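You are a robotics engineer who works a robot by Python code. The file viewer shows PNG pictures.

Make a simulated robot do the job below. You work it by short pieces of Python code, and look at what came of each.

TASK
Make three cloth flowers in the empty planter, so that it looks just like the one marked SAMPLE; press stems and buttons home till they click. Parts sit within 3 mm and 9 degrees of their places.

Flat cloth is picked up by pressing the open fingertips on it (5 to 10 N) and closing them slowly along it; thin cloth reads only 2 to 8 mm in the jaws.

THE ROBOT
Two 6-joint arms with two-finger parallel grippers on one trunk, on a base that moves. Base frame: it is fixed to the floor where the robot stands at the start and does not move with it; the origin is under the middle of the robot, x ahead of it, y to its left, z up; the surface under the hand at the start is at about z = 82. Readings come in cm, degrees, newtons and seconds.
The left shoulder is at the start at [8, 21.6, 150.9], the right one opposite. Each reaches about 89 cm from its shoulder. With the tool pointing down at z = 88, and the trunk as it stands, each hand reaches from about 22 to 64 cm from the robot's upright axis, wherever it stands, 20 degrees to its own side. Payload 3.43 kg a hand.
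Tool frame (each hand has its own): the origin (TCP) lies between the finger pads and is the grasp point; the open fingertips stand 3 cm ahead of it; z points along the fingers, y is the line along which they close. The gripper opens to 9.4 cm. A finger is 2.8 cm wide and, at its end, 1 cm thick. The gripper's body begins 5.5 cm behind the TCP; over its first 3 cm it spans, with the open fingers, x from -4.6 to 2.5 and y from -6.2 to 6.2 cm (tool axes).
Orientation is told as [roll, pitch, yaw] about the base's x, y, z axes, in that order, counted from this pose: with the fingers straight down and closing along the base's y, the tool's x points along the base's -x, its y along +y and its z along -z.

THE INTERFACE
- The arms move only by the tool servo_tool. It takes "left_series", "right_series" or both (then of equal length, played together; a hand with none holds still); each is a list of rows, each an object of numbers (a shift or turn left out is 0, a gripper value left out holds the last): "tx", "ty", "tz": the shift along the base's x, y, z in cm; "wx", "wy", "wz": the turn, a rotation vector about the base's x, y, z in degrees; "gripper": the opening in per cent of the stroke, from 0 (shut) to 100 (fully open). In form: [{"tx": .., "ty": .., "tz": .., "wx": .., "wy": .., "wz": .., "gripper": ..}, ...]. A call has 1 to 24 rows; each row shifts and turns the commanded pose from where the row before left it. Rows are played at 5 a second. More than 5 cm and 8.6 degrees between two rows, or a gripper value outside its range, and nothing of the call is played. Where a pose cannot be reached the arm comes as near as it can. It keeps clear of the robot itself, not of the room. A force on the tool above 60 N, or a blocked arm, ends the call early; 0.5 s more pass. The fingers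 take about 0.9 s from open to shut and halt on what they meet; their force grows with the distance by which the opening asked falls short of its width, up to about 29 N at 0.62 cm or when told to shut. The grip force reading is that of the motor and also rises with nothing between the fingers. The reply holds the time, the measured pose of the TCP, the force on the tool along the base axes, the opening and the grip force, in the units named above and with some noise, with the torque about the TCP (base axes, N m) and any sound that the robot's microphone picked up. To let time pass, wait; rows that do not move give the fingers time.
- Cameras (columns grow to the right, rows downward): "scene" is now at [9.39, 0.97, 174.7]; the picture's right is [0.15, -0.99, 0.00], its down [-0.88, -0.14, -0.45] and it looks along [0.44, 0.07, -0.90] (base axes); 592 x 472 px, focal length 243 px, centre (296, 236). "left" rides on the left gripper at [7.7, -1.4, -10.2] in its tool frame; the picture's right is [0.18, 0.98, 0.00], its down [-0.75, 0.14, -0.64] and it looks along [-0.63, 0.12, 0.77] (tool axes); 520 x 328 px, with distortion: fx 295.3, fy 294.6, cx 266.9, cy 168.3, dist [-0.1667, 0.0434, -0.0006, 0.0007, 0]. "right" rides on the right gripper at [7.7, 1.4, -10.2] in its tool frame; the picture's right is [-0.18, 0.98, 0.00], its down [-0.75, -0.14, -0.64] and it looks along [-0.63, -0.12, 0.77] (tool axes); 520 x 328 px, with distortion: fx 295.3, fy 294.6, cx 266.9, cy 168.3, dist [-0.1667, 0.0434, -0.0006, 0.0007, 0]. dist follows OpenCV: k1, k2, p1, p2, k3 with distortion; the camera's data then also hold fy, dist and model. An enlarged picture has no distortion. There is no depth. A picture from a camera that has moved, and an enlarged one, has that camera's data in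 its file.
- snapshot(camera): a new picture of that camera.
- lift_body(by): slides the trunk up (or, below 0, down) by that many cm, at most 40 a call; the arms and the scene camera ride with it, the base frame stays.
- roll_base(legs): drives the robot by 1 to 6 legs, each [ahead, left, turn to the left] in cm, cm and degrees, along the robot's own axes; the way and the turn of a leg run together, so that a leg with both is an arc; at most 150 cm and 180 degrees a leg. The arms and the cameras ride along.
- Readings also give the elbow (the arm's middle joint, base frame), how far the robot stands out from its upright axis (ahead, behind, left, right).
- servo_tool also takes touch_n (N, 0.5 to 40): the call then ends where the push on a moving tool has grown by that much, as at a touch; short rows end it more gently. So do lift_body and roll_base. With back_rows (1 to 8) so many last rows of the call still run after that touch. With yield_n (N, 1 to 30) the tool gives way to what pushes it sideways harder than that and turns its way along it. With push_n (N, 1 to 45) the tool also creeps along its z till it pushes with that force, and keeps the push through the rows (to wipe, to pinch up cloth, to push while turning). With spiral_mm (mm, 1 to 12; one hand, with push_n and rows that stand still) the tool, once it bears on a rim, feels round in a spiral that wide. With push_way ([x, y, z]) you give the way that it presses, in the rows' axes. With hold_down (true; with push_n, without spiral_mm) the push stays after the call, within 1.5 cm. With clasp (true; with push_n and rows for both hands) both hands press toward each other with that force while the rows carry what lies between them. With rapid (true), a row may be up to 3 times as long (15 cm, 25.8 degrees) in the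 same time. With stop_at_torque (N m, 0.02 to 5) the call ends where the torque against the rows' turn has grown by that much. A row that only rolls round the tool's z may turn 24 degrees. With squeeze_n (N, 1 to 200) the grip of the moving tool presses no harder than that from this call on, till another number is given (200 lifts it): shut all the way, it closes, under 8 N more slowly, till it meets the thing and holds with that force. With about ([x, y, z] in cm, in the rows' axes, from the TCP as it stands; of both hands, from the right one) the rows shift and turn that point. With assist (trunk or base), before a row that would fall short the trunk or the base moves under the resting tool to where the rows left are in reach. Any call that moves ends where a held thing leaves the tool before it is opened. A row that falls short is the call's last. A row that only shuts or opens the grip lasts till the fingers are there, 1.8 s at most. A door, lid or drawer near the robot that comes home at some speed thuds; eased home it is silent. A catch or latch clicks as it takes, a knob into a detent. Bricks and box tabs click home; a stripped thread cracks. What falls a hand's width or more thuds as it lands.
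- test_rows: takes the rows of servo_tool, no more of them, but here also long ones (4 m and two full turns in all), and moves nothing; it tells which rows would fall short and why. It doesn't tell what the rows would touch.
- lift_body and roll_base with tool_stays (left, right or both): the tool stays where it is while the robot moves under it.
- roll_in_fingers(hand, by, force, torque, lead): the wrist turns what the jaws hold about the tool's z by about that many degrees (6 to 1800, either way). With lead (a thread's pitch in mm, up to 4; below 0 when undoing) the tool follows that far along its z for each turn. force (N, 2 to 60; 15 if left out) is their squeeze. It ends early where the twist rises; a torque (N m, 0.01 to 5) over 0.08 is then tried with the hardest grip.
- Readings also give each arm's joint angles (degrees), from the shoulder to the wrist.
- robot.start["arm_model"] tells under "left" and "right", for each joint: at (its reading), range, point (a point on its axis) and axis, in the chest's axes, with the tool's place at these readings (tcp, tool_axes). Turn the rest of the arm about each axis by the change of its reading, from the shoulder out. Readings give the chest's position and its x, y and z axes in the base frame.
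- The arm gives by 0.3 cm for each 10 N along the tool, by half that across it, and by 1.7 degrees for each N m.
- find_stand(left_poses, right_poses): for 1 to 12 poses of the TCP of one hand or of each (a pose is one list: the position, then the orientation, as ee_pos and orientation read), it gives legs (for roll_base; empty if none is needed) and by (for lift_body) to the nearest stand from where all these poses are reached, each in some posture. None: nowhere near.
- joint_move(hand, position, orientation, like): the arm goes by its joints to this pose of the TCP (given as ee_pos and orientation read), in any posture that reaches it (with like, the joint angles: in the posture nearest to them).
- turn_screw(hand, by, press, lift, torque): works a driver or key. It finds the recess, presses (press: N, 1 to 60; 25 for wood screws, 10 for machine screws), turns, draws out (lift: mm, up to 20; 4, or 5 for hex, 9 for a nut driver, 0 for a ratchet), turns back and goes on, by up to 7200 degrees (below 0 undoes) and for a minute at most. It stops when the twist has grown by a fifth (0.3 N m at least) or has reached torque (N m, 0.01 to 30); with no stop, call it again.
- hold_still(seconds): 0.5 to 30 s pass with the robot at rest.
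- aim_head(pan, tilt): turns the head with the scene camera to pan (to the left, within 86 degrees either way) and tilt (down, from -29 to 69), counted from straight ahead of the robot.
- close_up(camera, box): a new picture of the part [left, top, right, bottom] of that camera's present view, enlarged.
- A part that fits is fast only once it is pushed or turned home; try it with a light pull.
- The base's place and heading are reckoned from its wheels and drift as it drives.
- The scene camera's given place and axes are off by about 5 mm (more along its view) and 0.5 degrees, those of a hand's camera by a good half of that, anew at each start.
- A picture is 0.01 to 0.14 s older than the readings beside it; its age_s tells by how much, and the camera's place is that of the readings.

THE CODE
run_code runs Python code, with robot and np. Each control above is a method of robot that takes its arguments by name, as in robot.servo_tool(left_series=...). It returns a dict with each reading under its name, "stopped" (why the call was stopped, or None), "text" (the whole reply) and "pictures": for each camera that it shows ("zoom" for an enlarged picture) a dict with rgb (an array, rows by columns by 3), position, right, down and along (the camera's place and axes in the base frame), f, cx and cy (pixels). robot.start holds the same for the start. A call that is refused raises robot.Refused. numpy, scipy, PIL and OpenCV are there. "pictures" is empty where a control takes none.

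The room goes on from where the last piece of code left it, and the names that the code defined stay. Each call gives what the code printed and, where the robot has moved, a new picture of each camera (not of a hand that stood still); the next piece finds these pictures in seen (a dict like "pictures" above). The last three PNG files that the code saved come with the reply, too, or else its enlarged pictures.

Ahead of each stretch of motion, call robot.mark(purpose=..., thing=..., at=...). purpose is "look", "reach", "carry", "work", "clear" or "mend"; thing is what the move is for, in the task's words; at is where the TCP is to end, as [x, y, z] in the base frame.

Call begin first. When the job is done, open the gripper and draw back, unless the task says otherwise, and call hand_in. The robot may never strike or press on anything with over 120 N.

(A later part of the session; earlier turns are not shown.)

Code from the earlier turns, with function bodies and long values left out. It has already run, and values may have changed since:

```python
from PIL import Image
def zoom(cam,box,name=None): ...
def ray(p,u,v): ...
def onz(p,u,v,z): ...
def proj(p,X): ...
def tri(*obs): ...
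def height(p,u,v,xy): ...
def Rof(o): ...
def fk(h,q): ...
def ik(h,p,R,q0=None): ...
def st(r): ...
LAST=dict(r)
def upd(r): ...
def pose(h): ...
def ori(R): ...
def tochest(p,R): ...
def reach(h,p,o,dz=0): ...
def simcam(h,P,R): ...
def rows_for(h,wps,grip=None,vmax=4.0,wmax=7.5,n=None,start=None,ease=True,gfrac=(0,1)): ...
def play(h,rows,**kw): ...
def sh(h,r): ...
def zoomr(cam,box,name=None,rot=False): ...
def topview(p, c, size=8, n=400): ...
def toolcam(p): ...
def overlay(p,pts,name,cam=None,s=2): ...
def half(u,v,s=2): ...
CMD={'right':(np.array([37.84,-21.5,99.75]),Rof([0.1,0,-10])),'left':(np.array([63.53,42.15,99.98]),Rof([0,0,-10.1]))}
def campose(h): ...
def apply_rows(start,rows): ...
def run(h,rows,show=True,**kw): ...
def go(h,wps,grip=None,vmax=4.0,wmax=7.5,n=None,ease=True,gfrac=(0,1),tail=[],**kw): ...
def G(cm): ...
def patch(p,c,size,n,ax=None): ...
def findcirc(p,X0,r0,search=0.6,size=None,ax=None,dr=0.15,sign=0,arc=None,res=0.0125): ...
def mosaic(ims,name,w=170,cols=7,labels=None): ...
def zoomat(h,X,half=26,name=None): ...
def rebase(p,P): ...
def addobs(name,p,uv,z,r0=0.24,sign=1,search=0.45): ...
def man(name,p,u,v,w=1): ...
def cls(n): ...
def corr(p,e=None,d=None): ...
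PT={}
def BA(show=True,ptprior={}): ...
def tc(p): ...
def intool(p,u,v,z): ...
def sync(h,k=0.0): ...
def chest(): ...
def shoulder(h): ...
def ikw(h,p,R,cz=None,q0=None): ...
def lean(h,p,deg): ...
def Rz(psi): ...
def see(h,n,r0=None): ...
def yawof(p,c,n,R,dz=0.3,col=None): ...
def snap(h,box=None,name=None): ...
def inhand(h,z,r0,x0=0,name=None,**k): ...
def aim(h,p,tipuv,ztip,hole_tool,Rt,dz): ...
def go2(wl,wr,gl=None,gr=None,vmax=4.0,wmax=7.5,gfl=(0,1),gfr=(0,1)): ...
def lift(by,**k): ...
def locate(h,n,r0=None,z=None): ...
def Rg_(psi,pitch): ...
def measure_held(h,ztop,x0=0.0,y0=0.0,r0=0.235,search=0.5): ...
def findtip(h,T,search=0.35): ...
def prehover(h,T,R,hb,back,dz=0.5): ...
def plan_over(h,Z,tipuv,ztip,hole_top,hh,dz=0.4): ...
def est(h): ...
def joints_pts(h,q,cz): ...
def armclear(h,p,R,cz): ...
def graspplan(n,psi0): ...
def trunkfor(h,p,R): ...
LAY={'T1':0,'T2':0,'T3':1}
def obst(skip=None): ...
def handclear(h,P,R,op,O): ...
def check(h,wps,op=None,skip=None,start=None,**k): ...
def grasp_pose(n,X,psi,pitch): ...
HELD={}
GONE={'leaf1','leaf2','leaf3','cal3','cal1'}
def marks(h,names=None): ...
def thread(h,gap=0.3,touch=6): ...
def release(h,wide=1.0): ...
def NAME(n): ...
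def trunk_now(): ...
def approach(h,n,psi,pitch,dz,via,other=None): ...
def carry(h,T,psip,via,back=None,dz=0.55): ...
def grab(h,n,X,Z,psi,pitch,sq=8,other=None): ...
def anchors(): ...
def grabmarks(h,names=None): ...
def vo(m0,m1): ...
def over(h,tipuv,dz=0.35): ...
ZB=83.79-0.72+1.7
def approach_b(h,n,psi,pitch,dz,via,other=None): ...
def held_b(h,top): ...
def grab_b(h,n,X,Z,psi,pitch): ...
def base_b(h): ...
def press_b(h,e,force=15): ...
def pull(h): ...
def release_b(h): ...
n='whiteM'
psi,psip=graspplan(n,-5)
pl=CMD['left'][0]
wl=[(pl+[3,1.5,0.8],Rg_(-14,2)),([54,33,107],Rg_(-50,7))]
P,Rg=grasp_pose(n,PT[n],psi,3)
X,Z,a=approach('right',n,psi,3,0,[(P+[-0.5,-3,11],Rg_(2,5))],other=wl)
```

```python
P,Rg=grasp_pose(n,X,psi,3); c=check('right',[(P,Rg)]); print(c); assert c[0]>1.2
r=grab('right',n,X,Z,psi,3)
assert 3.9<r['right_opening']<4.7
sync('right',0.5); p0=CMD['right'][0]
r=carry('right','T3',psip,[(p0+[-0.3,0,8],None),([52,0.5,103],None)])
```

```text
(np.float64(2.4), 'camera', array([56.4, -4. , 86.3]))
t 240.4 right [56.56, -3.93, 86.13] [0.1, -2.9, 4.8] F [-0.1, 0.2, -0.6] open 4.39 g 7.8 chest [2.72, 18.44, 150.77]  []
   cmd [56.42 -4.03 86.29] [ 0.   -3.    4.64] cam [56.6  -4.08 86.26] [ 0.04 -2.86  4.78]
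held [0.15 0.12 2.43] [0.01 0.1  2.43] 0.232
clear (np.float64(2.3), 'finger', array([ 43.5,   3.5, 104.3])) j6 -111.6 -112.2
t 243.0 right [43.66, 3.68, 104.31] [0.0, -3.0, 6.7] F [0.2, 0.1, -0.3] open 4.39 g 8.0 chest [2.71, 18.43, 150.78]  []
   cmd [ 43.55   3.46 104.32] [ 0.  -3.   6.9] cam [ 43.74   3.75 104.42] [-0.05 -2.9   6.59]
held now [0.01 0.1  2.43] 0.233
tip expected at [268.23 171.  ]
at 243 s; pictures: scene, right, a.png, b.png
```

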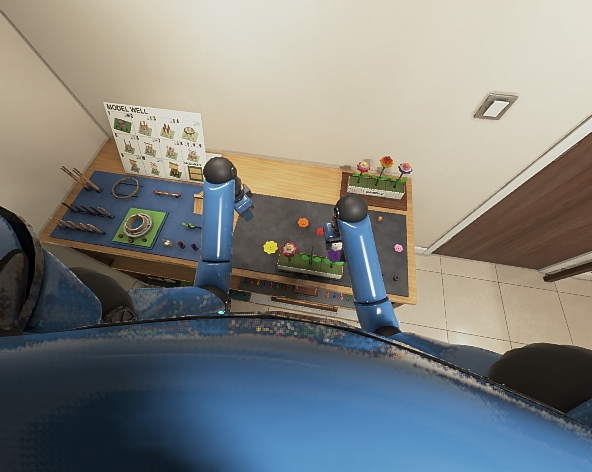

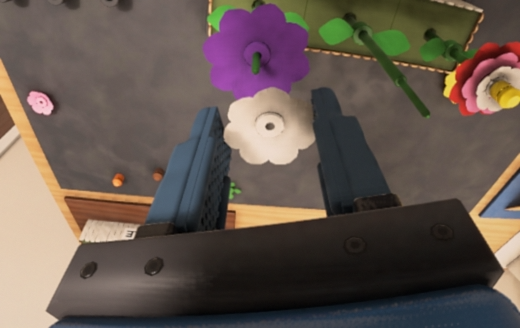

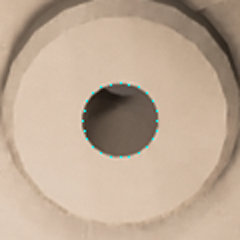

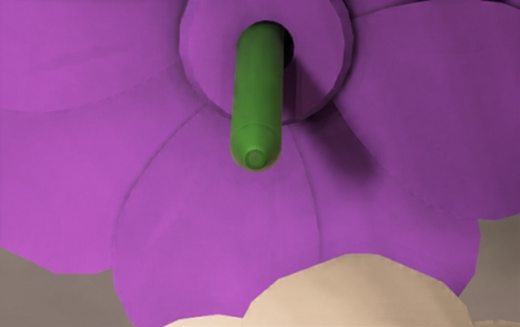

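```python
e=over('right',(255,158)); print(e)
assert np.linalg.norm(e)<0.35
ok=thread('right',gap=0.35)
W3=snap('right',[200,60,335,190],'a.png')
if ok: release('right')
```

```text
tip [ 41.46   3.23 100.62] d [-2.3  -0.51 -0.23] err by readings [ 0.04  0.06 -0.03] F [-0.1, -0.1, -0.9]
err by marks {'orangeM': ([0.0, 0.28], 0.98), 'pinkS': ([0.01, -0.0], 0.99), 'obut': ([0.06, 0.02], 0.94), 'rim12-1': ([-0.03, 0.02], 0.96)}
[0.01 0.03 0.  ]
t 246.0 right [41.31, 3.06, 101.89] [0.2, -3.1, 6.8] F [1.7, 1.8, -0.1] open 4.39 g 7.9 chest [2.6, 18.6, 150.85]  []
   cmd [ 41.26   2.97 101.87] [ 0.  -3.   6.9] cam [ 41.3    3.02 101.82] [ 0.21 -3.12  6.73]
above seat 0.29
t 247.7 right [41.41, 3.14, 103.95] [0.4, -3.2, 6.8] F [-0.1, -0.5, 1.1] open 5.41 g 0.1 chest [2.58, 18.44, 150.82]  []
   cmd [ 41.26   2.97 104.17] [ 0.  -3.   6.9] cam [ 41.49   3.07 104.01] [ 0.25 -3.21  6.7 ]
at 248 s; pictures: scene, right, a.png, c.png
```

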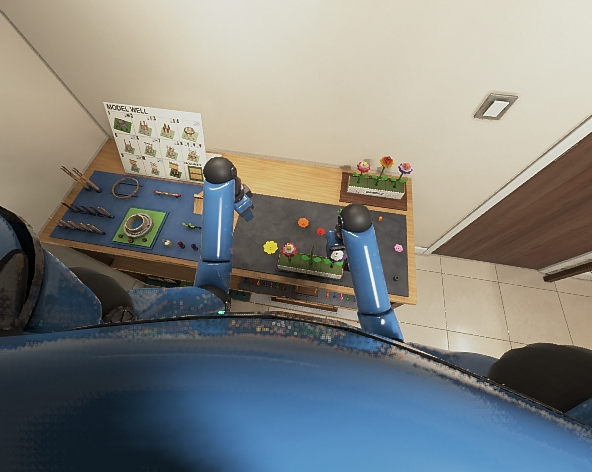

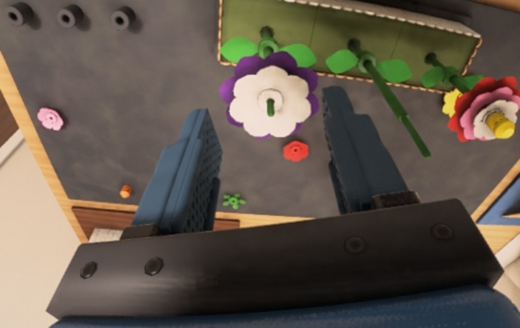

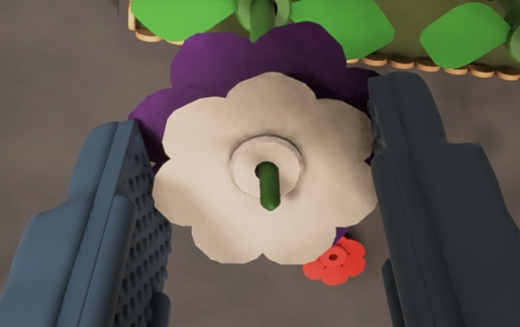

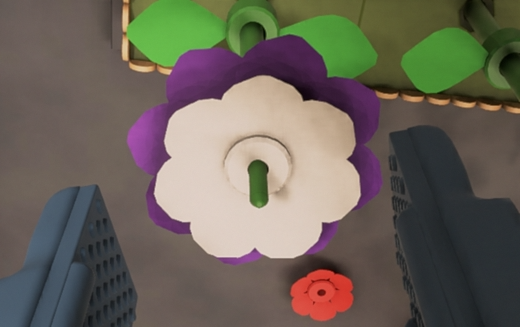

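```python
n='pinkS'; psi,psip=graspplan(n,-5); print(psi,psip); p0=CMD['right'][0]
X,Z,a=approach('right',n,psi,3,0,[(p0+[3.0,-1.2,0.6],None),([47.5,-9,103],None)])
assert np.linalg.norm(X-PT[n])<0.45
r=grab('right',n,X,Z,psi,3)
assert 2.9<r['right_opening']<3.6
sync('right',0.5); p0=CMD['right'][0]
r=carry('right','T3',psip,[(p0+[0,1,6],None),([48.5,-6,103],Rg_(15,3))])
```

```text
7.924764745780465 18.899999999999984
clear (np.float64(1.5), 'finger', array([ 41.8,   2.9, 104.2]))
t 250.9 right [49.31, -24.91, 90.36] [0.0, -3.0, 8.0] F [-0.4, 0.6, 0.1] open 4.52 g 0.0 chest [2.56, 18.44, 150.83]  []
   cmd [ 49.64 -24.94  90.14] [ 0.   -3.    7.92] cam [ 49.31 -24.95  90.35] [-0.06 -3.01  8.01]
pinkS [ 49.75 -25.03  83.79] model [ 49.75 -24.92  83.79] yaw -12.3 -12.0 r 0.233
t 253.8 right [49.73, -24.85, 86.0] [0.1, -2.9, 7.9] F [-0.9, 0.4, 0.0] open 3.12 g 8.2 chest [2.57, 18.41, 150.83]  []
   cmd [ 49.85 -25.04  85.99] [ 0.   -3.    7.92] cam [ 49.68 -24.94  86.1 ] [-0.04 -2.94  8.04]
held [ 0.13 -0.08  2.24] [0.05 0.04 2.24] 0.232
clear (np.float64(1.5), 'finger', array([ 43.1,   3.8, 104.1])) j6 -111.4 -111.8
t 257.2 right [43.13, 3.65, 104.14] [-0.1, -3.2, 18.8] F [-0.1, 0.4, 0.0] open 3.12 g 8.4 chest [2.57, 18.44, 150.83]  []
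   cmd [ 43.13   3.81 104.13] [ 0.  -3.  18.9] cam [ 43.02   3.7  104.1 ] [-0.19 -3.14 18.8 ]
held now [0.05 0.04 2.24] 0.233
tip expected at [274.16 170.5 ]
at 257 s; pictures: scene, right, a.png, b.png
```

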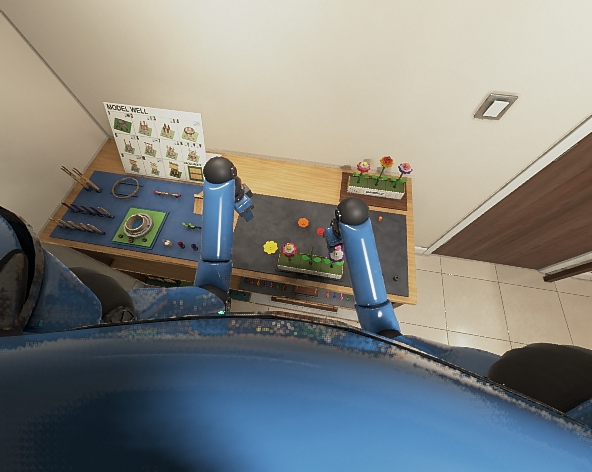

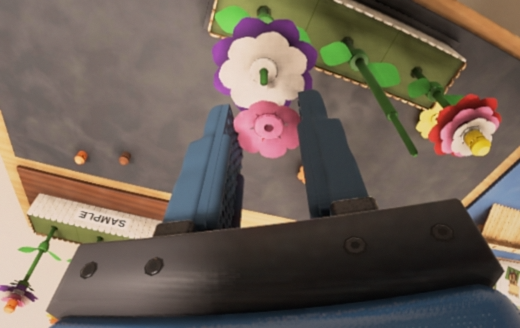

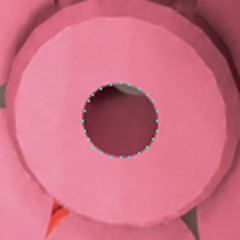

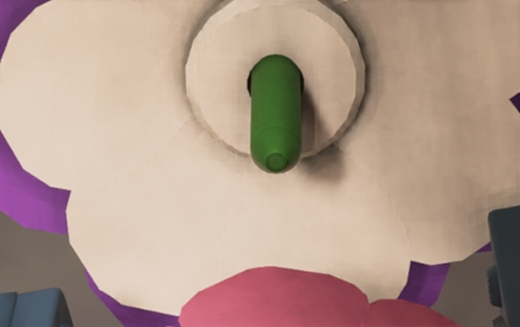

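```python
e=over('right',(276,161)); print(e)
assert np.linalg.norm(e)<0.35
ok=thread('right',gap=0.35)
W3=snap('right',[215,70,320,175],'a.png')
if ok: release('right')
```

```text
tip [ 41.49   3.32 100.62] d [-1.67 -0.45 -0.19] err by readings [ 0.03 -0.1  -0.04] F [0.0, 0.2, 0.1]
err by marks {'obut': ([0.03, -0.18], 0.97), 'bbut': ([0.04, -0.16], 0.97), 'rim-12+1': ([0.05, -0.15], 0.96), 'rim12-1': ([0.07, -0.15], 0.97)}
[ 0.04 -0.15  0.  ]
t 259.8 right [41.47, 3.19, 102.39] [-0.1, -3.2, 18.8] F [1.3, -0.8, 2.0] open 3.12 g 7.8 chest [2.57, 18.42, 150.83]  []
   cmd [ 41.5    3.21 102.4 ] [ 0.  -3.  18.9] cam [ 41.46   3.21 102.47] [-0.27 -3.17 18.79]
above seat 0.34
t 261.6 right [41.39, 3.06, 104.36] [-0.2, -3.1, 18.9] F [0.6, 0.3, -0.1] open 4.13 g 0.1 chest [2.56, 18.43, 150.82]  []
   cmd [ 41.5    3.21 104.17] [ 0.  -3.  18.9] cam [ 41.19   3.24 104.22] [-0.23 -3.22 18.84]
at 262 s; pictures: scene, right, a.png, c.png
```

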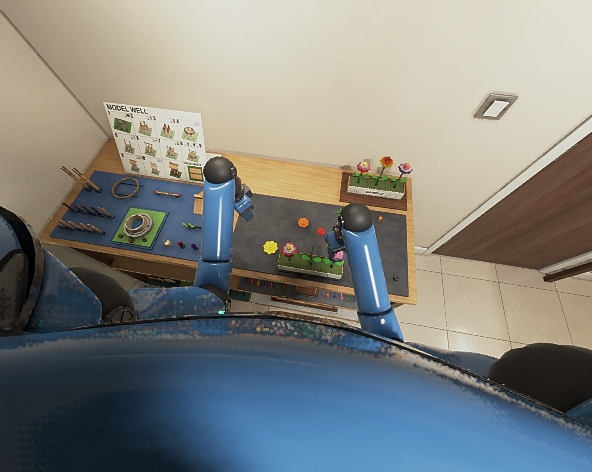

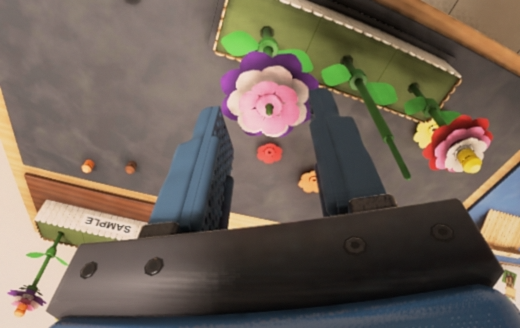

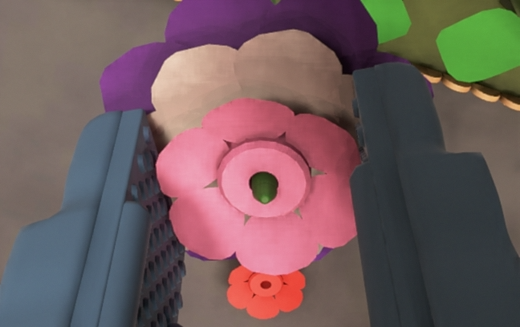

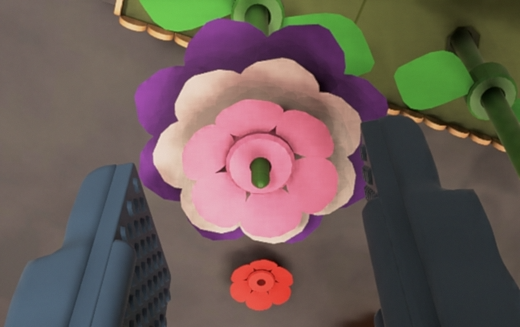

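```python
n='obut'; p0=CMD['right'][0]
f,g,Z=approach_b('right',n,-5,4,10,[(p0+[3.3,0.6,0.7],Rg_(16,4)),([52,-4,104],None)])
fb=findcirc(corr(Z),np.r_[g['X'][:2],83.07],0.63,search=0.2,dr=0.05,arc=(15,165)); print('base',fb['X'],fb['r'])
```

```text
clear (np.float64(1.0), 'finger', array([ 41.8,   3.3, 104.3])) (array([  5.52,  42.57,   0.  ,  36.47,   0.76, -75.12, -10.79]), np.float64(1.1974126045892405e-14))
t 264.9 right [63.89, -20.04, 100.46] [0.1, -3.7, -4.8] F [0.0, 0.1, 0.3] open 2.93 g 0.2 chest [2.58, 18.41, 150.83]  []
   cmd [ 63.76 -19.85 100.57] [-0. -4. -5.] cam [ 63.92 -20.06 100.61] [-0.05 -3.78 -4.81]
lift -10.0 [-74.0, 10.0] [53.84, 33.15, 96.98] [63.86, -20.11, 90.55] None
[ 63.7  -19.82  84.37] 0.711 [ 63.76 -19.87  84.77] 0.429
base [ 63.74 -19.84  83.07] 0.6421179903815529
at 267 s; pictures: scene, right, left, a.png, b.png
```

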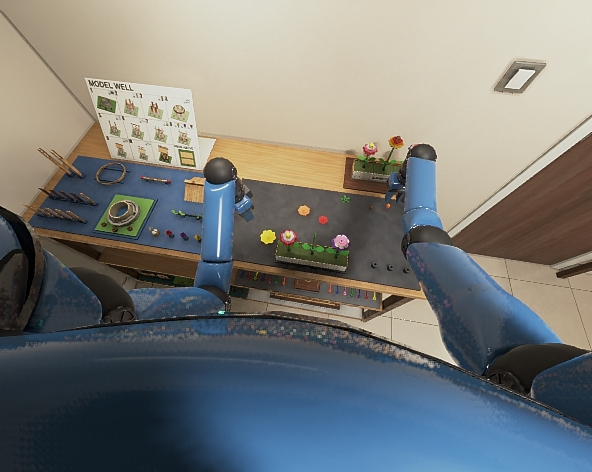

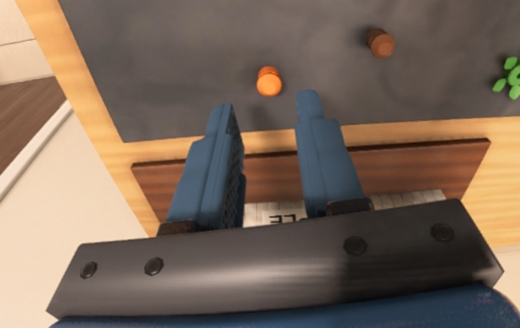

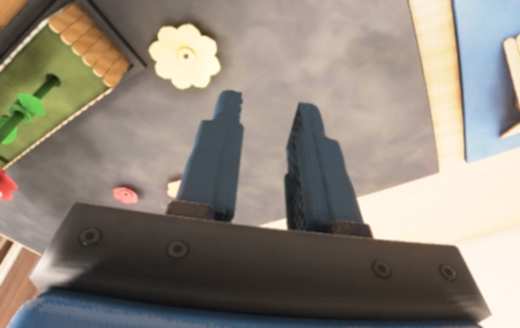

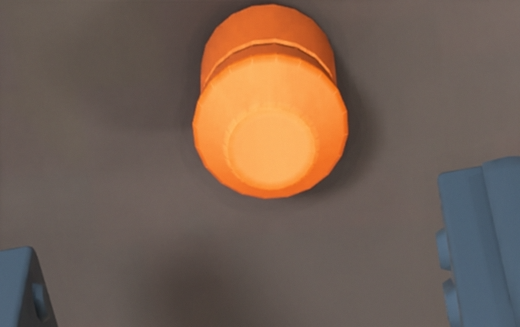

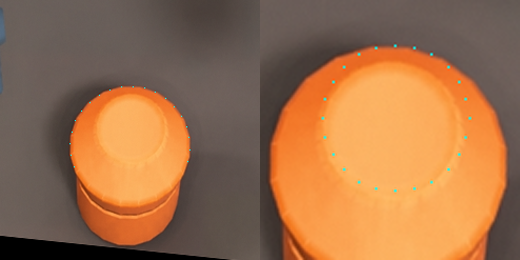

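```python
Xb=np.array([63.71,-19.83,ZB])
r=grab_b('right',n,Xb,Z,-5,4)
assert 0.9<r['right_opening']<1.5
robot.mark(purpose='carry',thing='button',at=[43,3.3,104.6])
r=lift(trunk_now()); sync('right',0.5)
r=carry('right','T3',-5,[([54,-6,103.5],None)],back=1.6)
b0,fb=base_b('right'); g=held_b('right',HELD['right']['top']); print(g['X'],g['r']); mosaic([g['vis'],fb['vis']],'a.png',w=260); Image.fromarray(HELD['right']['Z']['rgb']).save('b.png')
```

```text
t 269.3 right [63.53, -19.99, 86.49] [0.2, -4.3, -5.3] F [-0.1, -0.9, 0.1] open 1.27 g 29.3 chest [2.59, 18.37, 140.78]  []
   cmd [ 63.51 -19.64  86.58] [-0. -4. -5.] cam [ 63.52 -19.92  86.57] [ 0.13 -4.38 -5.28]
held [-0.05  0.03  1.79] [-0.02 -0.1   1.79] 0.384
lift 10.0 [-84.0, 0.0] [54.11, 33.14, 106.87] [63.52, -20.03, 96.51] None
clear (np.float64(1.1), 'finger', array([ 43. ,   3.3, 104.7])) j6 -111.6 -112.0
t 273.8 right [43.04, 3.22, 104.85] [-0.1, -3.9, -4.9] F [-0.2, 0.1, 0.2] open 1.27 g 29.0 chest [2.71, 18.39, 150.7]  []
   cmd [ 43.02   3.29 104.66] [-0. -4. -5.] cam [ 42.93   3.19 104.77] [-0.15 -4.13 -4.91]
tip expected at [269.93 171.66]
base expected [ 0.1  -0.09  3.48] seen [-0.03 -0.03  3.48] 0.669
[-0.08 -0.    1.79] 0.3561267348529447
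at 274 s; pictures: scene, right, left, c.png, a.png, b.png
```

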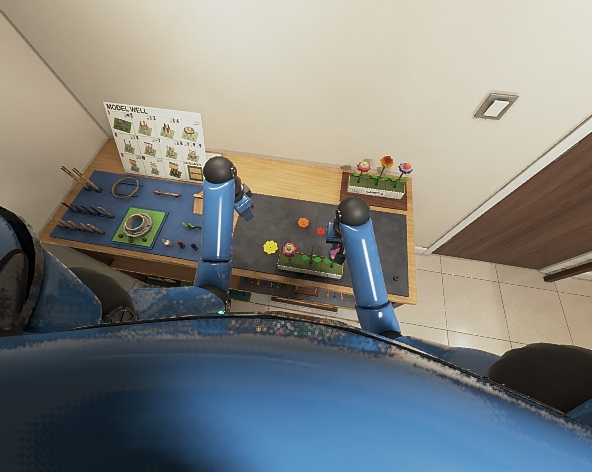

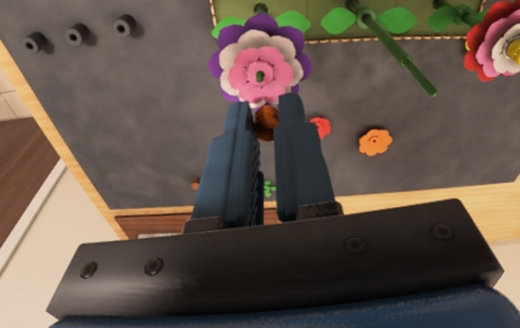

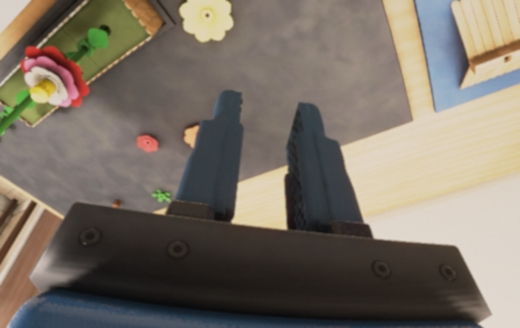

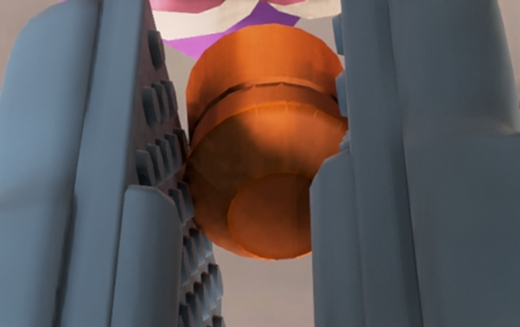

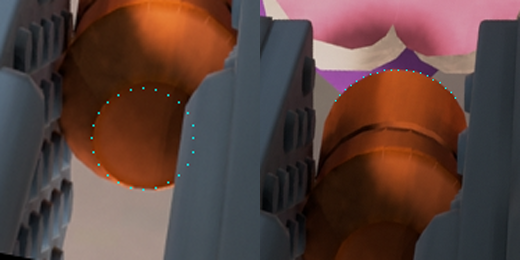

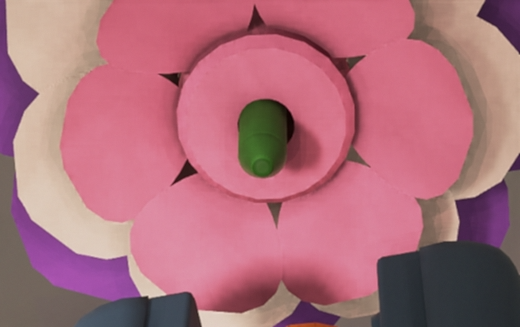

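```python
H=HELD['right']; H['top']=np.array([0.02,-0.01,3.48])-campose('right')[1].T@np.array([0,0,-1.7])
e=over('right',(261,166),dz=0.3); print(e)
assert np.linalg.norm(e)<0.35
r=press_b('right',e)
W6=snap('right',[225,70,310,150],'a.png')
if r.get('heard') and pull('right'): release_b('right')
```

```text
tip [ 41.5    3.26 100.62] d [-1.72  0.07 -0.36] err by readings [-0.04  0.    0.05] F [-0.6, -0.1, -0.3]
err by marks {'orangeM': ([-0.13, 0.1], 0.99), 'hold1': ([-0.12, 0.05], 0.99), 'hold2': ([-0.11, 0.05], 0.99), 'hold3': ([-0.11, 0.05], 0.99)}
[-0.11  0.04  0.  ]
t 277.6 right [41.31, 3.34, 103.25] [0.0, -4.2, -4.8] F [1.0, -0.7, 1.9] open 1.27 g 28.8 chest [2.7, 18.38, 150.69] STOP:stopped in row 12 (right hand): the force on the tool changed by as much as was asked; the commanded pose now lies on the row's line, as far along as the tool got [('heard', 'snap')]
   cmd [ 41.41   3.22 103.32] [-0.09 -4.2  -4.93] cam [ 41.41   3.22 103.32] [-0.09 -4.2  -4.93]
    ['heard: snap', "stopped in row 12 (right hand): the force on the tool changed by as much as was asked; the commanded pose now lies on the row's line, as far along as the tool got"]
sunk below tip 0.8 snap
t 278.9 right [41.34, 3.32, 103.41] [-0.2, -4.0, -4.8] F [0.6, 0.4, 1.4] open 1.27 g 29.2 chest [2.72, 18.41, 150.71] STOP:stopped in row 4 (right hand): the force on the tool changed by as much as was asked; the commanded pose now lies on the row's line, as far along as the tool got [('heard', 'pop')]
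   cmd [ 41.35   3.18 103.41] [-0.19 -4.18 -4.94] cam [ 41.35   3.18 103.41] [-0.19 -4.18 -4.94]
    ['heard: pop', "stopped in row 4 (right hand): the force on the tool changed by as much as was asked; the commanded pose now lies on the row's line, as far along as the tool got"]
rose 0.11
t 280.6 right [41.37, 3.29, 105.15] [0.1, -4.1, -4.8] F [-0.1, 0.6, -0.1] open 2.67 g 0.0 chest [2.71, 18.4, 150.71]  []
   cmd [ 41.35   3.18 105.32] [-0.19 -4.18 -4.94] cam [ 41.28   3.23 105.23] [-0.09 -4.31 -4.86]
at 281 s; pictures: scene, right, a.png, c.png
```

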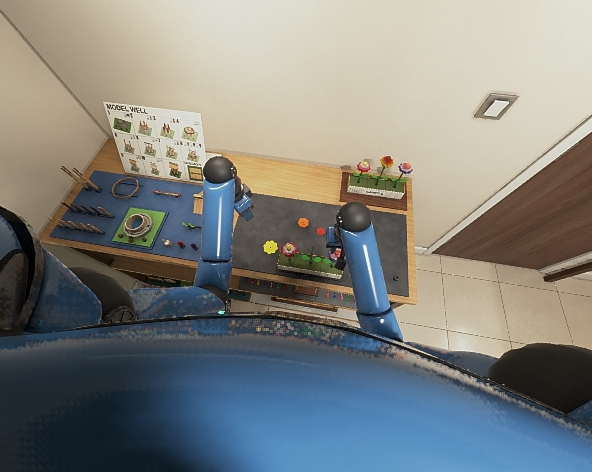

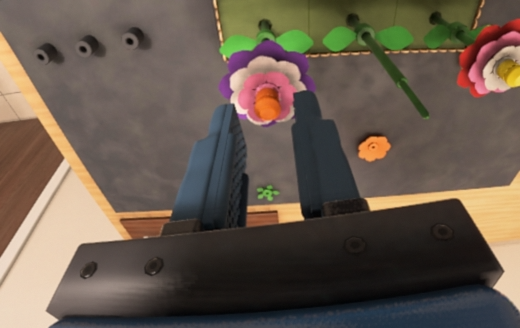

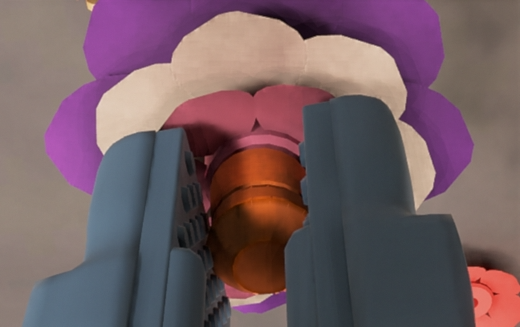

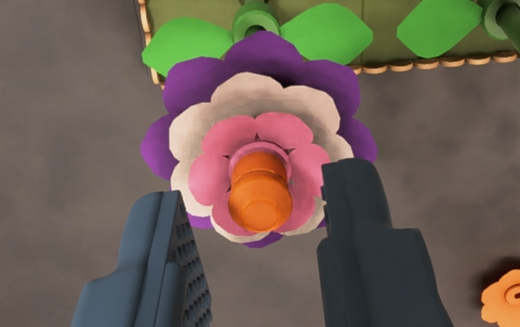

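```python
h='right'; Zq=snap('right',[235,75,300,125],'b.png')
f=findcirc(corr(Zq),np.r_[PT['T3'][:2],PT['T3'][2]+0.55],0.71,search=0.35,dr=0.03,arc=(160,380)); print(f['X'],f['r'])
Rg=CMD[h][1]; tgt=f['X']+[0,0,0.4]-Zq['R']@np.array([-0.08,0,1.79])+(CMD[h][0]-Zq['P']); print(tgt,CMD[h][0])
assert np.linalg.norm((tgt-CMD[h][0])[:2])<0.3
robot.mark(purpose='mend',thing='button',at=tgt.tolist())
r=go(h,[(tgt,None)],vmax=1.0,grip=2.0,tail=[G(0),{}])
Y1=snap('right',[215,30,320,150],'a.png')
r=run(h,[dict(tz=0.2)]*6,touch_n=4)
Y2=snap('right',[215,30,320,150],'c.png')
```

```text
[ 41.55   3.21 101.17] 0.7211049798967425
[ 41.35   3.18 103.44] [ 41.35   3.18 105.32]
t 282.3 right [41.42, 3.16, 103.42] [-0.1, -4.1, -5.0] F [-0.3, 0.6, 1.1] open 1.29 g 28.4 chest [2.69, 18.4, 150.71]  []
   cmd [ 41.35   3.18 103.44] [-0.19 -4.18 -4.94] cam [ 41.34   3.18 103.45] [-0.04 -4.13 -4.83]
t 284.0 right [41.38, 3.16, 104.59] [-0.2, -4.1, -4.8] F [0.2, 0.5, 0.7] open 1.29 g 28.4 chest [2.7, 18.4, 150.71]  []
   cmd [ 41.35   3.18 104.64] [-0.19 -4.18 -4.94] cam [ 41.23   3.25 104.65] [-0.05 -4.12 -4.83]
at 284 s; pictures: scene, right, b.png, a.png, c.png
```

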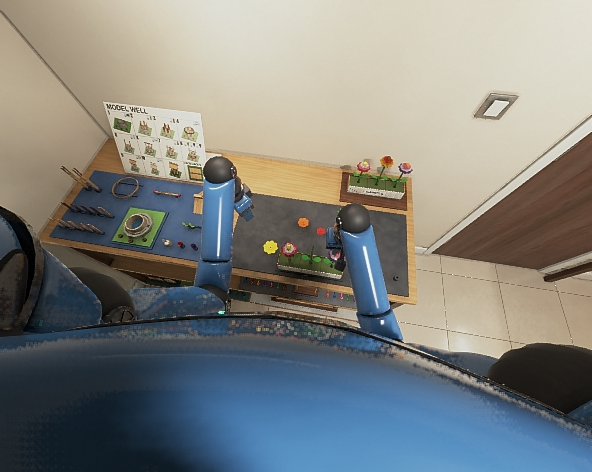

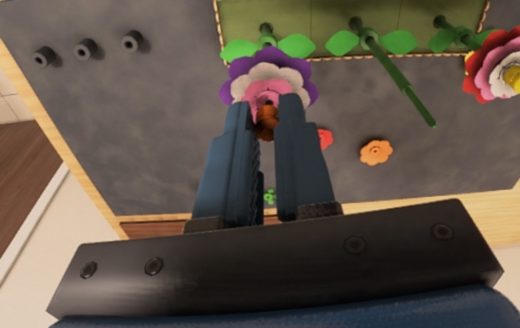

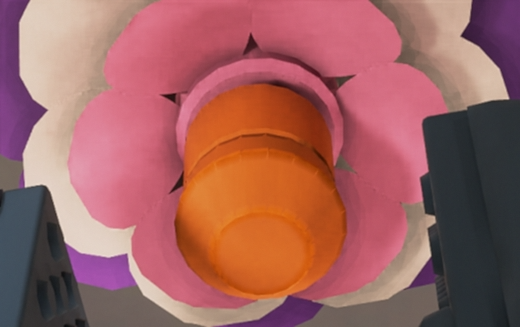

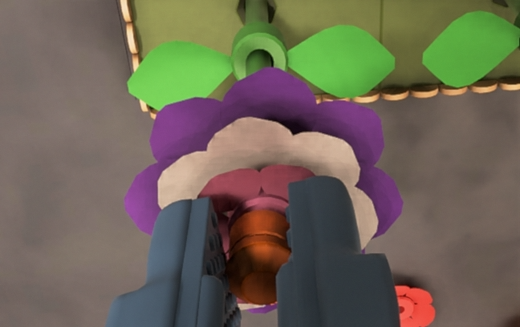

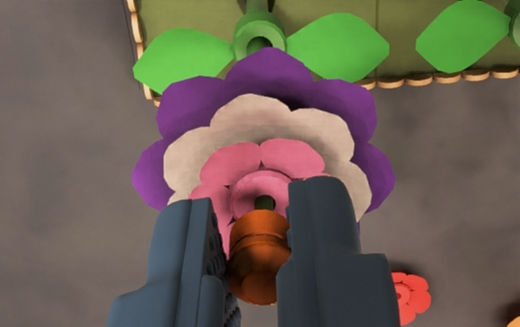

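```python
robot.mark(purpose='work',thing='button',at=[41.35,3.18,103.3])
r=run(h,[dict(tz=-0.17)]*12,touch_n=15)
def softpull(h):
    f0=LAST[h+'_force'][2]; dz=float(np.clip(0.03*(f0+2.0),0.06,0.13))
    r=run(h,[dict(tz=dz/2),dict(tz=dz/2),{},{},{}]); print('pull',dz,r[h+'_force'],r.get('heard')); return r
if r.get('heard')=='snap': r=softpull(h)
```

```text
t 287.0 right [41.23, 3.36, 103.23] [0.1, -4.5, -5.0] F [-0.6, 0.0, 1.1] open 1.29 g 28.6 chest [2.68, 18.43, 150.69] STOP:stopped in row 12 (right hand): the force on the tool changed by as much as was asked; the commanded pose now lies on the row's line, as far along as the tool got [('heard', 'snap')]
   cmd [ 41.33   3.22 103.31] [-0.07 -4.37 -4.91] cam [ 41.33   3.22 103.31] [-0.07 -4.37 -4.91]
    ['heard: snap', "stopped in row 12 (right hand): the force on the tool changed by as much as was asked; the commanded pose now lies on the row's line, as far along as the tool got"]
t 288.0 right [41.26, 3.37, 103.23] [-0.3, -3.8, -4.9] F [-1.0, -1.4, -2.5] open 1.29 g 29.2 chest [2.72, 18.39, 150.7]  []
   cmd [ 41.33   3.22 103.4 ] [-0.07 -4.37 -4.91] cam [ 41.34   3.19 103.38] [-0.25 -3.82 -4.88]
pull 0.093 [-1.0, -1.4, -2.5] None
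at 288 s; pictures: scene, right
```

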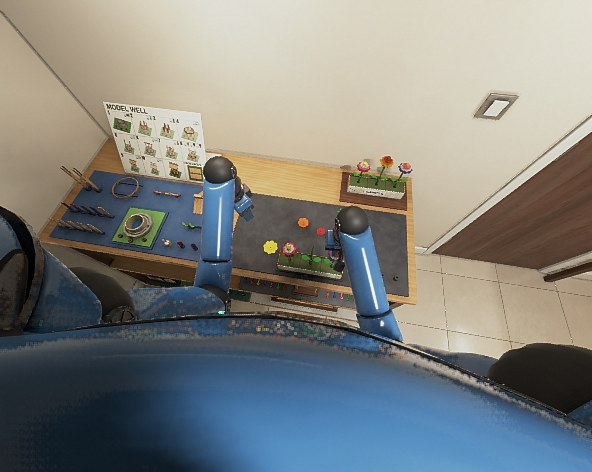

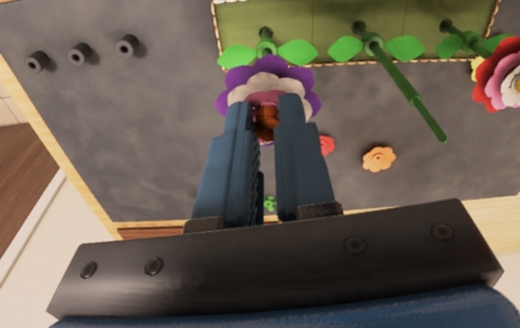

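```python
_upd=upd
def upd(r):
    if r.get('heard'): print('   HEARD:',r['heard'])
    return _upd(r)
release_b('right')
n='cal2'; psi,psip=graspplan(n,10); psi-=72; print(psi,psip); p0=CMD['right'][0]
X,Z,a=approach('right',n,psi,5,13,[(p0+[3.5,-0.4,0.5],None)])
```

```text
t 289.9 right [41.33, 3.14, 105.45] [-0.1, -3.7, -4.8] F [0.0, 0.0, 0.8] open 2.58 g 0.0 chest [2.71, 18.4, 150.7]  []
   cmd [ 41.33   3.22 105.32] [-0.07 -4.37 -4.91] cam [ 41.32   3.16 105.45] [-0.13 -3.84 -4.84]
-13.94862350393737 24.89999999999999
clear (np.float64(1.6), 'finger', array([ 42.2,   3.1, 105.5]))
t 292.2 right [67.05, -3.09, 102.85] [0.0, -5.2, -13.8] F [0.4, 0.3, 1.7] open 4.68 g 0.2 chest [2.69, 18.4, 150.71]  []
   cmd [ 67.15  -3.4  102.89] [  0.    -5.   -13.95] cam [ 67.07  -3.21 102.98] [ -0.08  -5.34 -13.85]
lift -12.9 [-71.0, 13.0] [53.85, 33.14, 94.11] [67.0, -3.35, 89.94] None
cal2 [67.25 -3.71 83.8 ] model [67.29 -3.63 83.8 ] yaw 32.2 32.2 r 0.232
at 294 s; pictures: scene, right, left, c.png, b.png
```

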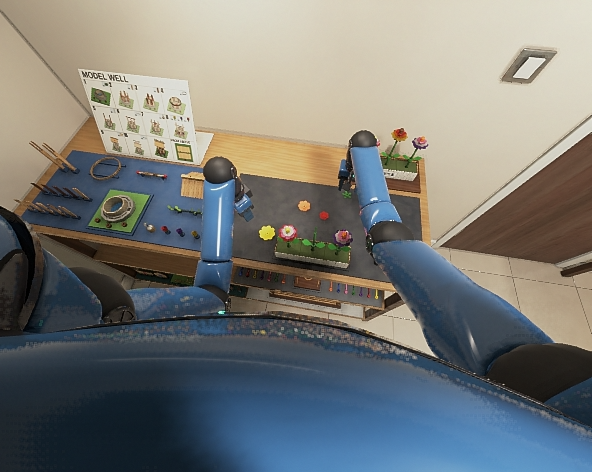

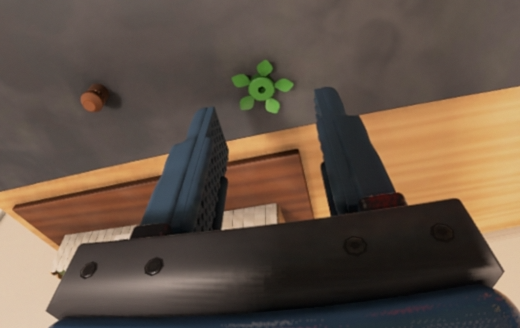

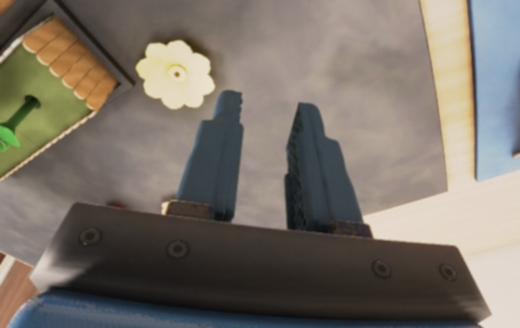

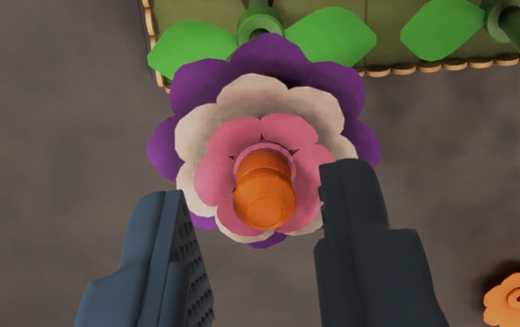

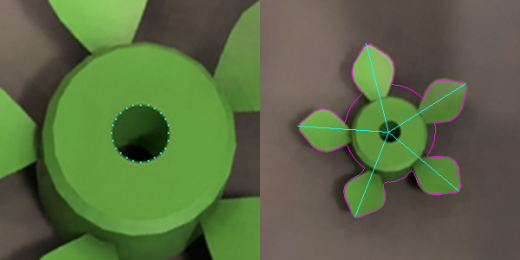

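```python
r=grab('right',n,X,Z,psi,5)
assert 3.2<r['right_opening']<3.7
robot.mark(purpose='carry',thing='calyx',at=[44.5,11.8,106.3])
r=lift(trunk_now()); sync('right',0.5)
r=carry('right','T2',psip,[([56,8,104.8],Rg_(10,5))])
```

```text
t 297.0 right [67.3, -3.39, 86.06] [-0.1, -5.2, -13.8] F [0.3, 0.4, 1.3] open 3.43 g 7.1 chest [2.72, 18.42, 137.89]  []
   cmd [67.18 -3.55 86.  ] [  0.    -5.   -13.95] cam [67.14 -3.49 86.07] [ -0.16  -5.16 -13.82]
held [ 0.11 -0.21  2.24] [ 0.17 -0.12  2.24] 0.227
lift 13.0 [-84.0, 0.0] [53.96, 33.17, 107.02] [67.19, -3.43, 99.05] None
clear (np.float64(1.7), 'finger', array([ 44.5,  11.9, 106.4])) j6 -112.2 -112.8
t 301.6 right [44.55, 11.74, 106.48] [0.1, -4.6, 24.6] F [-0.1, -0.5, 0.0] open 3.43 g 7.3 chest [2.62, 18.36, 150.58]  []
   cmd [ 44.48  11.88 106.4 ] [ 0.  -5.  24.9] cam [ 44.54  11.69 106.59] [ 0.12 -4.69 24.65]
held now [ 0.17 -0.12  2.24] 0.225
tip expected at [273.48 172.4 ]
at 302 s; pictures: scene, right, left, a.png, b.png
```

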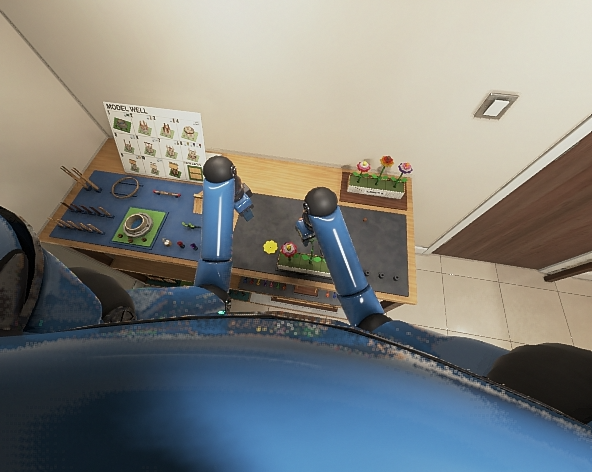

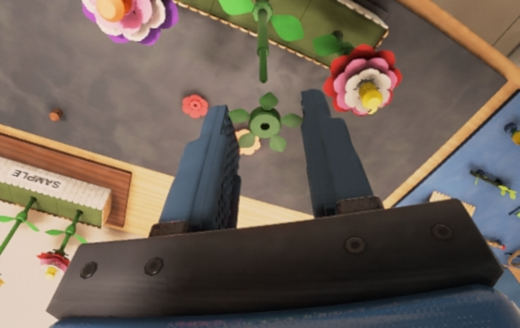

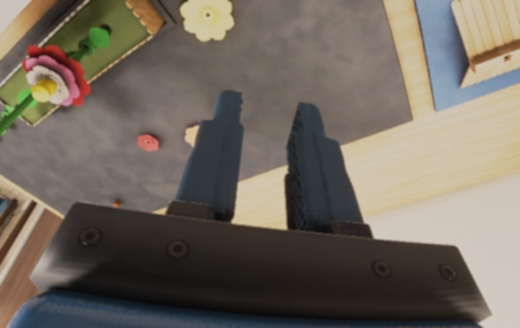

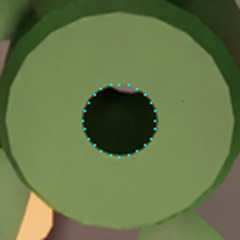

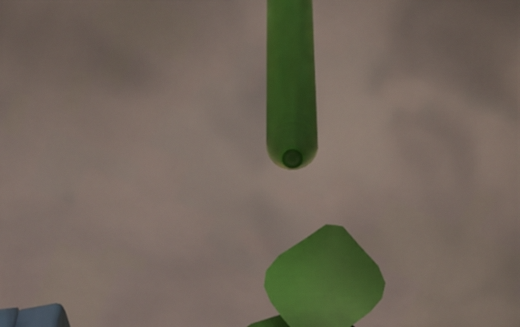

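```python
e=over('right',(292,158)); print(e)
assert np.linalg.norm(e)<0.35
ok=thread('right',gap=0.15)
W3=snap('right',[215,70,320,175],'a.png')
if ok: release('right')
```

```text
tip [ 42.95  11.22 102.89] d [-1.63 -0.45 -0.29] err by readings [ 0.06 -0.06 -0.04] F [0.6, -0.3, 0.0]
err by marks {'redS': ([0.04, -0.2], 0.96), 'bbut': ([-0.0, -0.16], 0.98), 'rim-4+1': ([0.11, -0.15], 0.99), 'rim4+1': ([0.12, -0.18], 0.93), 'rim12-1': ([0.14, -0.2], 0.95)}
[ 0.1  -0.16  0.  ]
t 305.2 right [43.08, 11.27, 102.39] [0.2, -4.4, 24.6] F [-2.3, -1.1, 1.1] open 3.43 g 7.5 chest [2.56, 18.42, 150.5]  []
   cmd [ 42.95  11.27 102.28] [ 0.  -5.  24.9] cam [ 42.99  11.22 102.32] [ 0.01 -4.44 24.49]
above seat 0.07
t 307.2 right [42.9, 11.42, 106.7] [0.5, -4.7, 24.4] F [0.3, -0.2, -0.2] open 4.42 g 0.1 chest [2.67, 18.37, 150.58]  []
   cmd [ 42.95  11.27 106.44] [ 0.  -5.  24.9] cam [ 42.87  11.31 106.81] [ 0.51 -4.68 24.46]
at 307 s; pictures: scene, right, a.png, c.png
```

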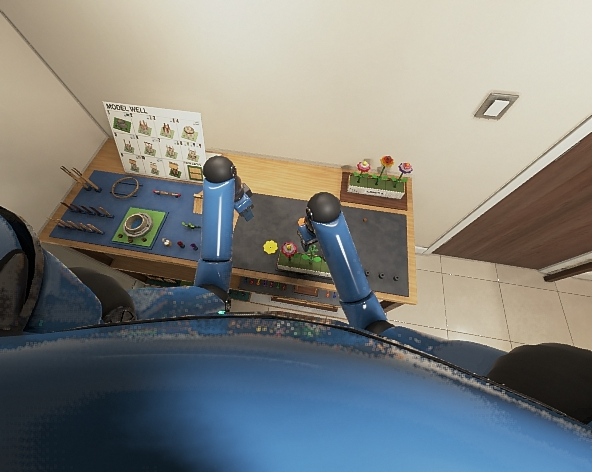

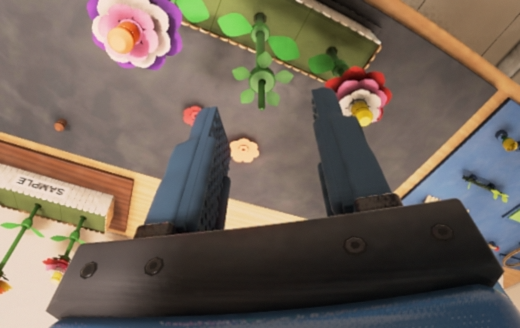

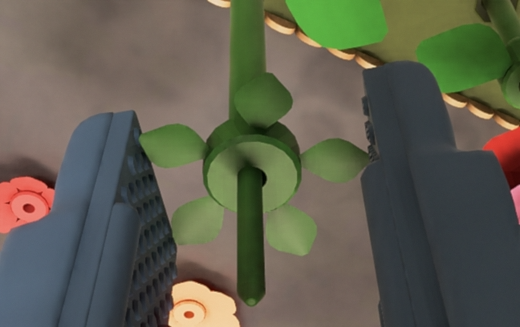

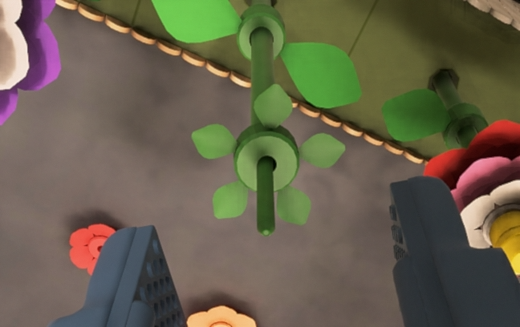

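```python
for psi in (9.7,-35.3,-80.3,-125.3):
    P,Rg=grasp_pose('yellowL',PT['yellowL'],psi,5)
    print(psi,check('left',[(P,Rg)],op=6.7,start=(P+[0,0,16],Rg)),armclear('left',P,Rg,150.83))
print(graspplan('yellowL',-30),graspplan('orangeM',-40))
```

```text
9.7 (np.float64(0.0), 'camera', array([51. , 26.6, 87.9])) (array([ -9.,   4.,   0.,  78.,  -2., -77.,  29.]), np.float64(0.0), np.float64(6.6))
-35.3 (np.float64(1.2), 'body', array([51. , 26.8, 86.3])) (array([ -6.,   3.,   0.,  79.,   2., -77., -19.]), np.float64(0.0), np.float64(7.7))
-80.3 (np.float64(1.6), 'body', array([51.1, 26.9, 86.3])) (array([ -5.,   5.,   0.,  76.,   5., -80., -66.]), np.float64(0.0), np.float64(8.7))
-125.3 (np.float64(2.9), 'motor', array([51.2, 26.8, 86.3])) (array([  -5.,    8.,    0.,   73.,    5.,  -83., -111.]), np.float64(0.0), np.float64(8.9))
(np.float64(-35.28334022010864), np.float64(-42.09999999999998)) (np.float64(-30.139535431610796), np.float64(-44.528571428571425))
at 307 s; pictures: none, as the robot has not moved
```

```python
n='yellowL'; psi,psip=-125.3,-42.1
sync('right',0.5); pr=CMD['right'][0]
wr=[(pr+[3.5,0.8,0.5],Rg_(22,5)),([56,-12,105],Rg_(3,5))]; c=check('right',wr); print(c,ikw('right',*wr[-1])); assert c[0]>0.9
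P,Rg=grasp_pose(n,PT[n],psi,5)
X,Z,a=approach('left',n,psi,5,0,[(P+[1.5,2.5,15],Rg_(-108,5)),(P+[0.2,0.3,9],Rg)],other=wr)
S10=snap('scene',[235,215,325,285],'c.png')
```

```text
(np.float64(2.1), 'finger', array([ 43.4,  11.5, 106.7])) (array([  -0.64,   21.78,    0.  ,   87.21,    1.11, -104.12,  -12.15]), np.float64(1.6348788320276112e-14))
clear (np.float64(3.3), 'motor', array([51.2, 26.8, 90.3]))
t 310.7 left [51.1, 26.95, 90.2] [-0.1, -5.1, -125.3] F [0.1, 0.4, 0.2] open 6.68 g 0.1 chest [2.66, 18.38, 150.58]  []
   cmd [51.25 26.83 90.33] [   0.    -5.  -125.3] cam [51.28 26.92 90.31] [  -0.13   -5.02 -125.28]
t 310.7 right [56.3, -11.97, 104.83] [-0.1, -5.1, 3.4] F [-0.5, 0.0, -0.5] open 4.42 g 0.1 chest [2.66, 18.38, 150.58]  []
   cmd [ 56. -12. 105.] [ 0. -5.  3.] cam [ 56.15 -11.97 104.88] [-0.19 -5.17  3.25]
yellowL [51.09 26.78 83.79] model [51.14 26.68 83.79] yaw -2.3 -2.7 r 0.234
at 311 s; pictures: scene, right, left, b.png, c.png
```

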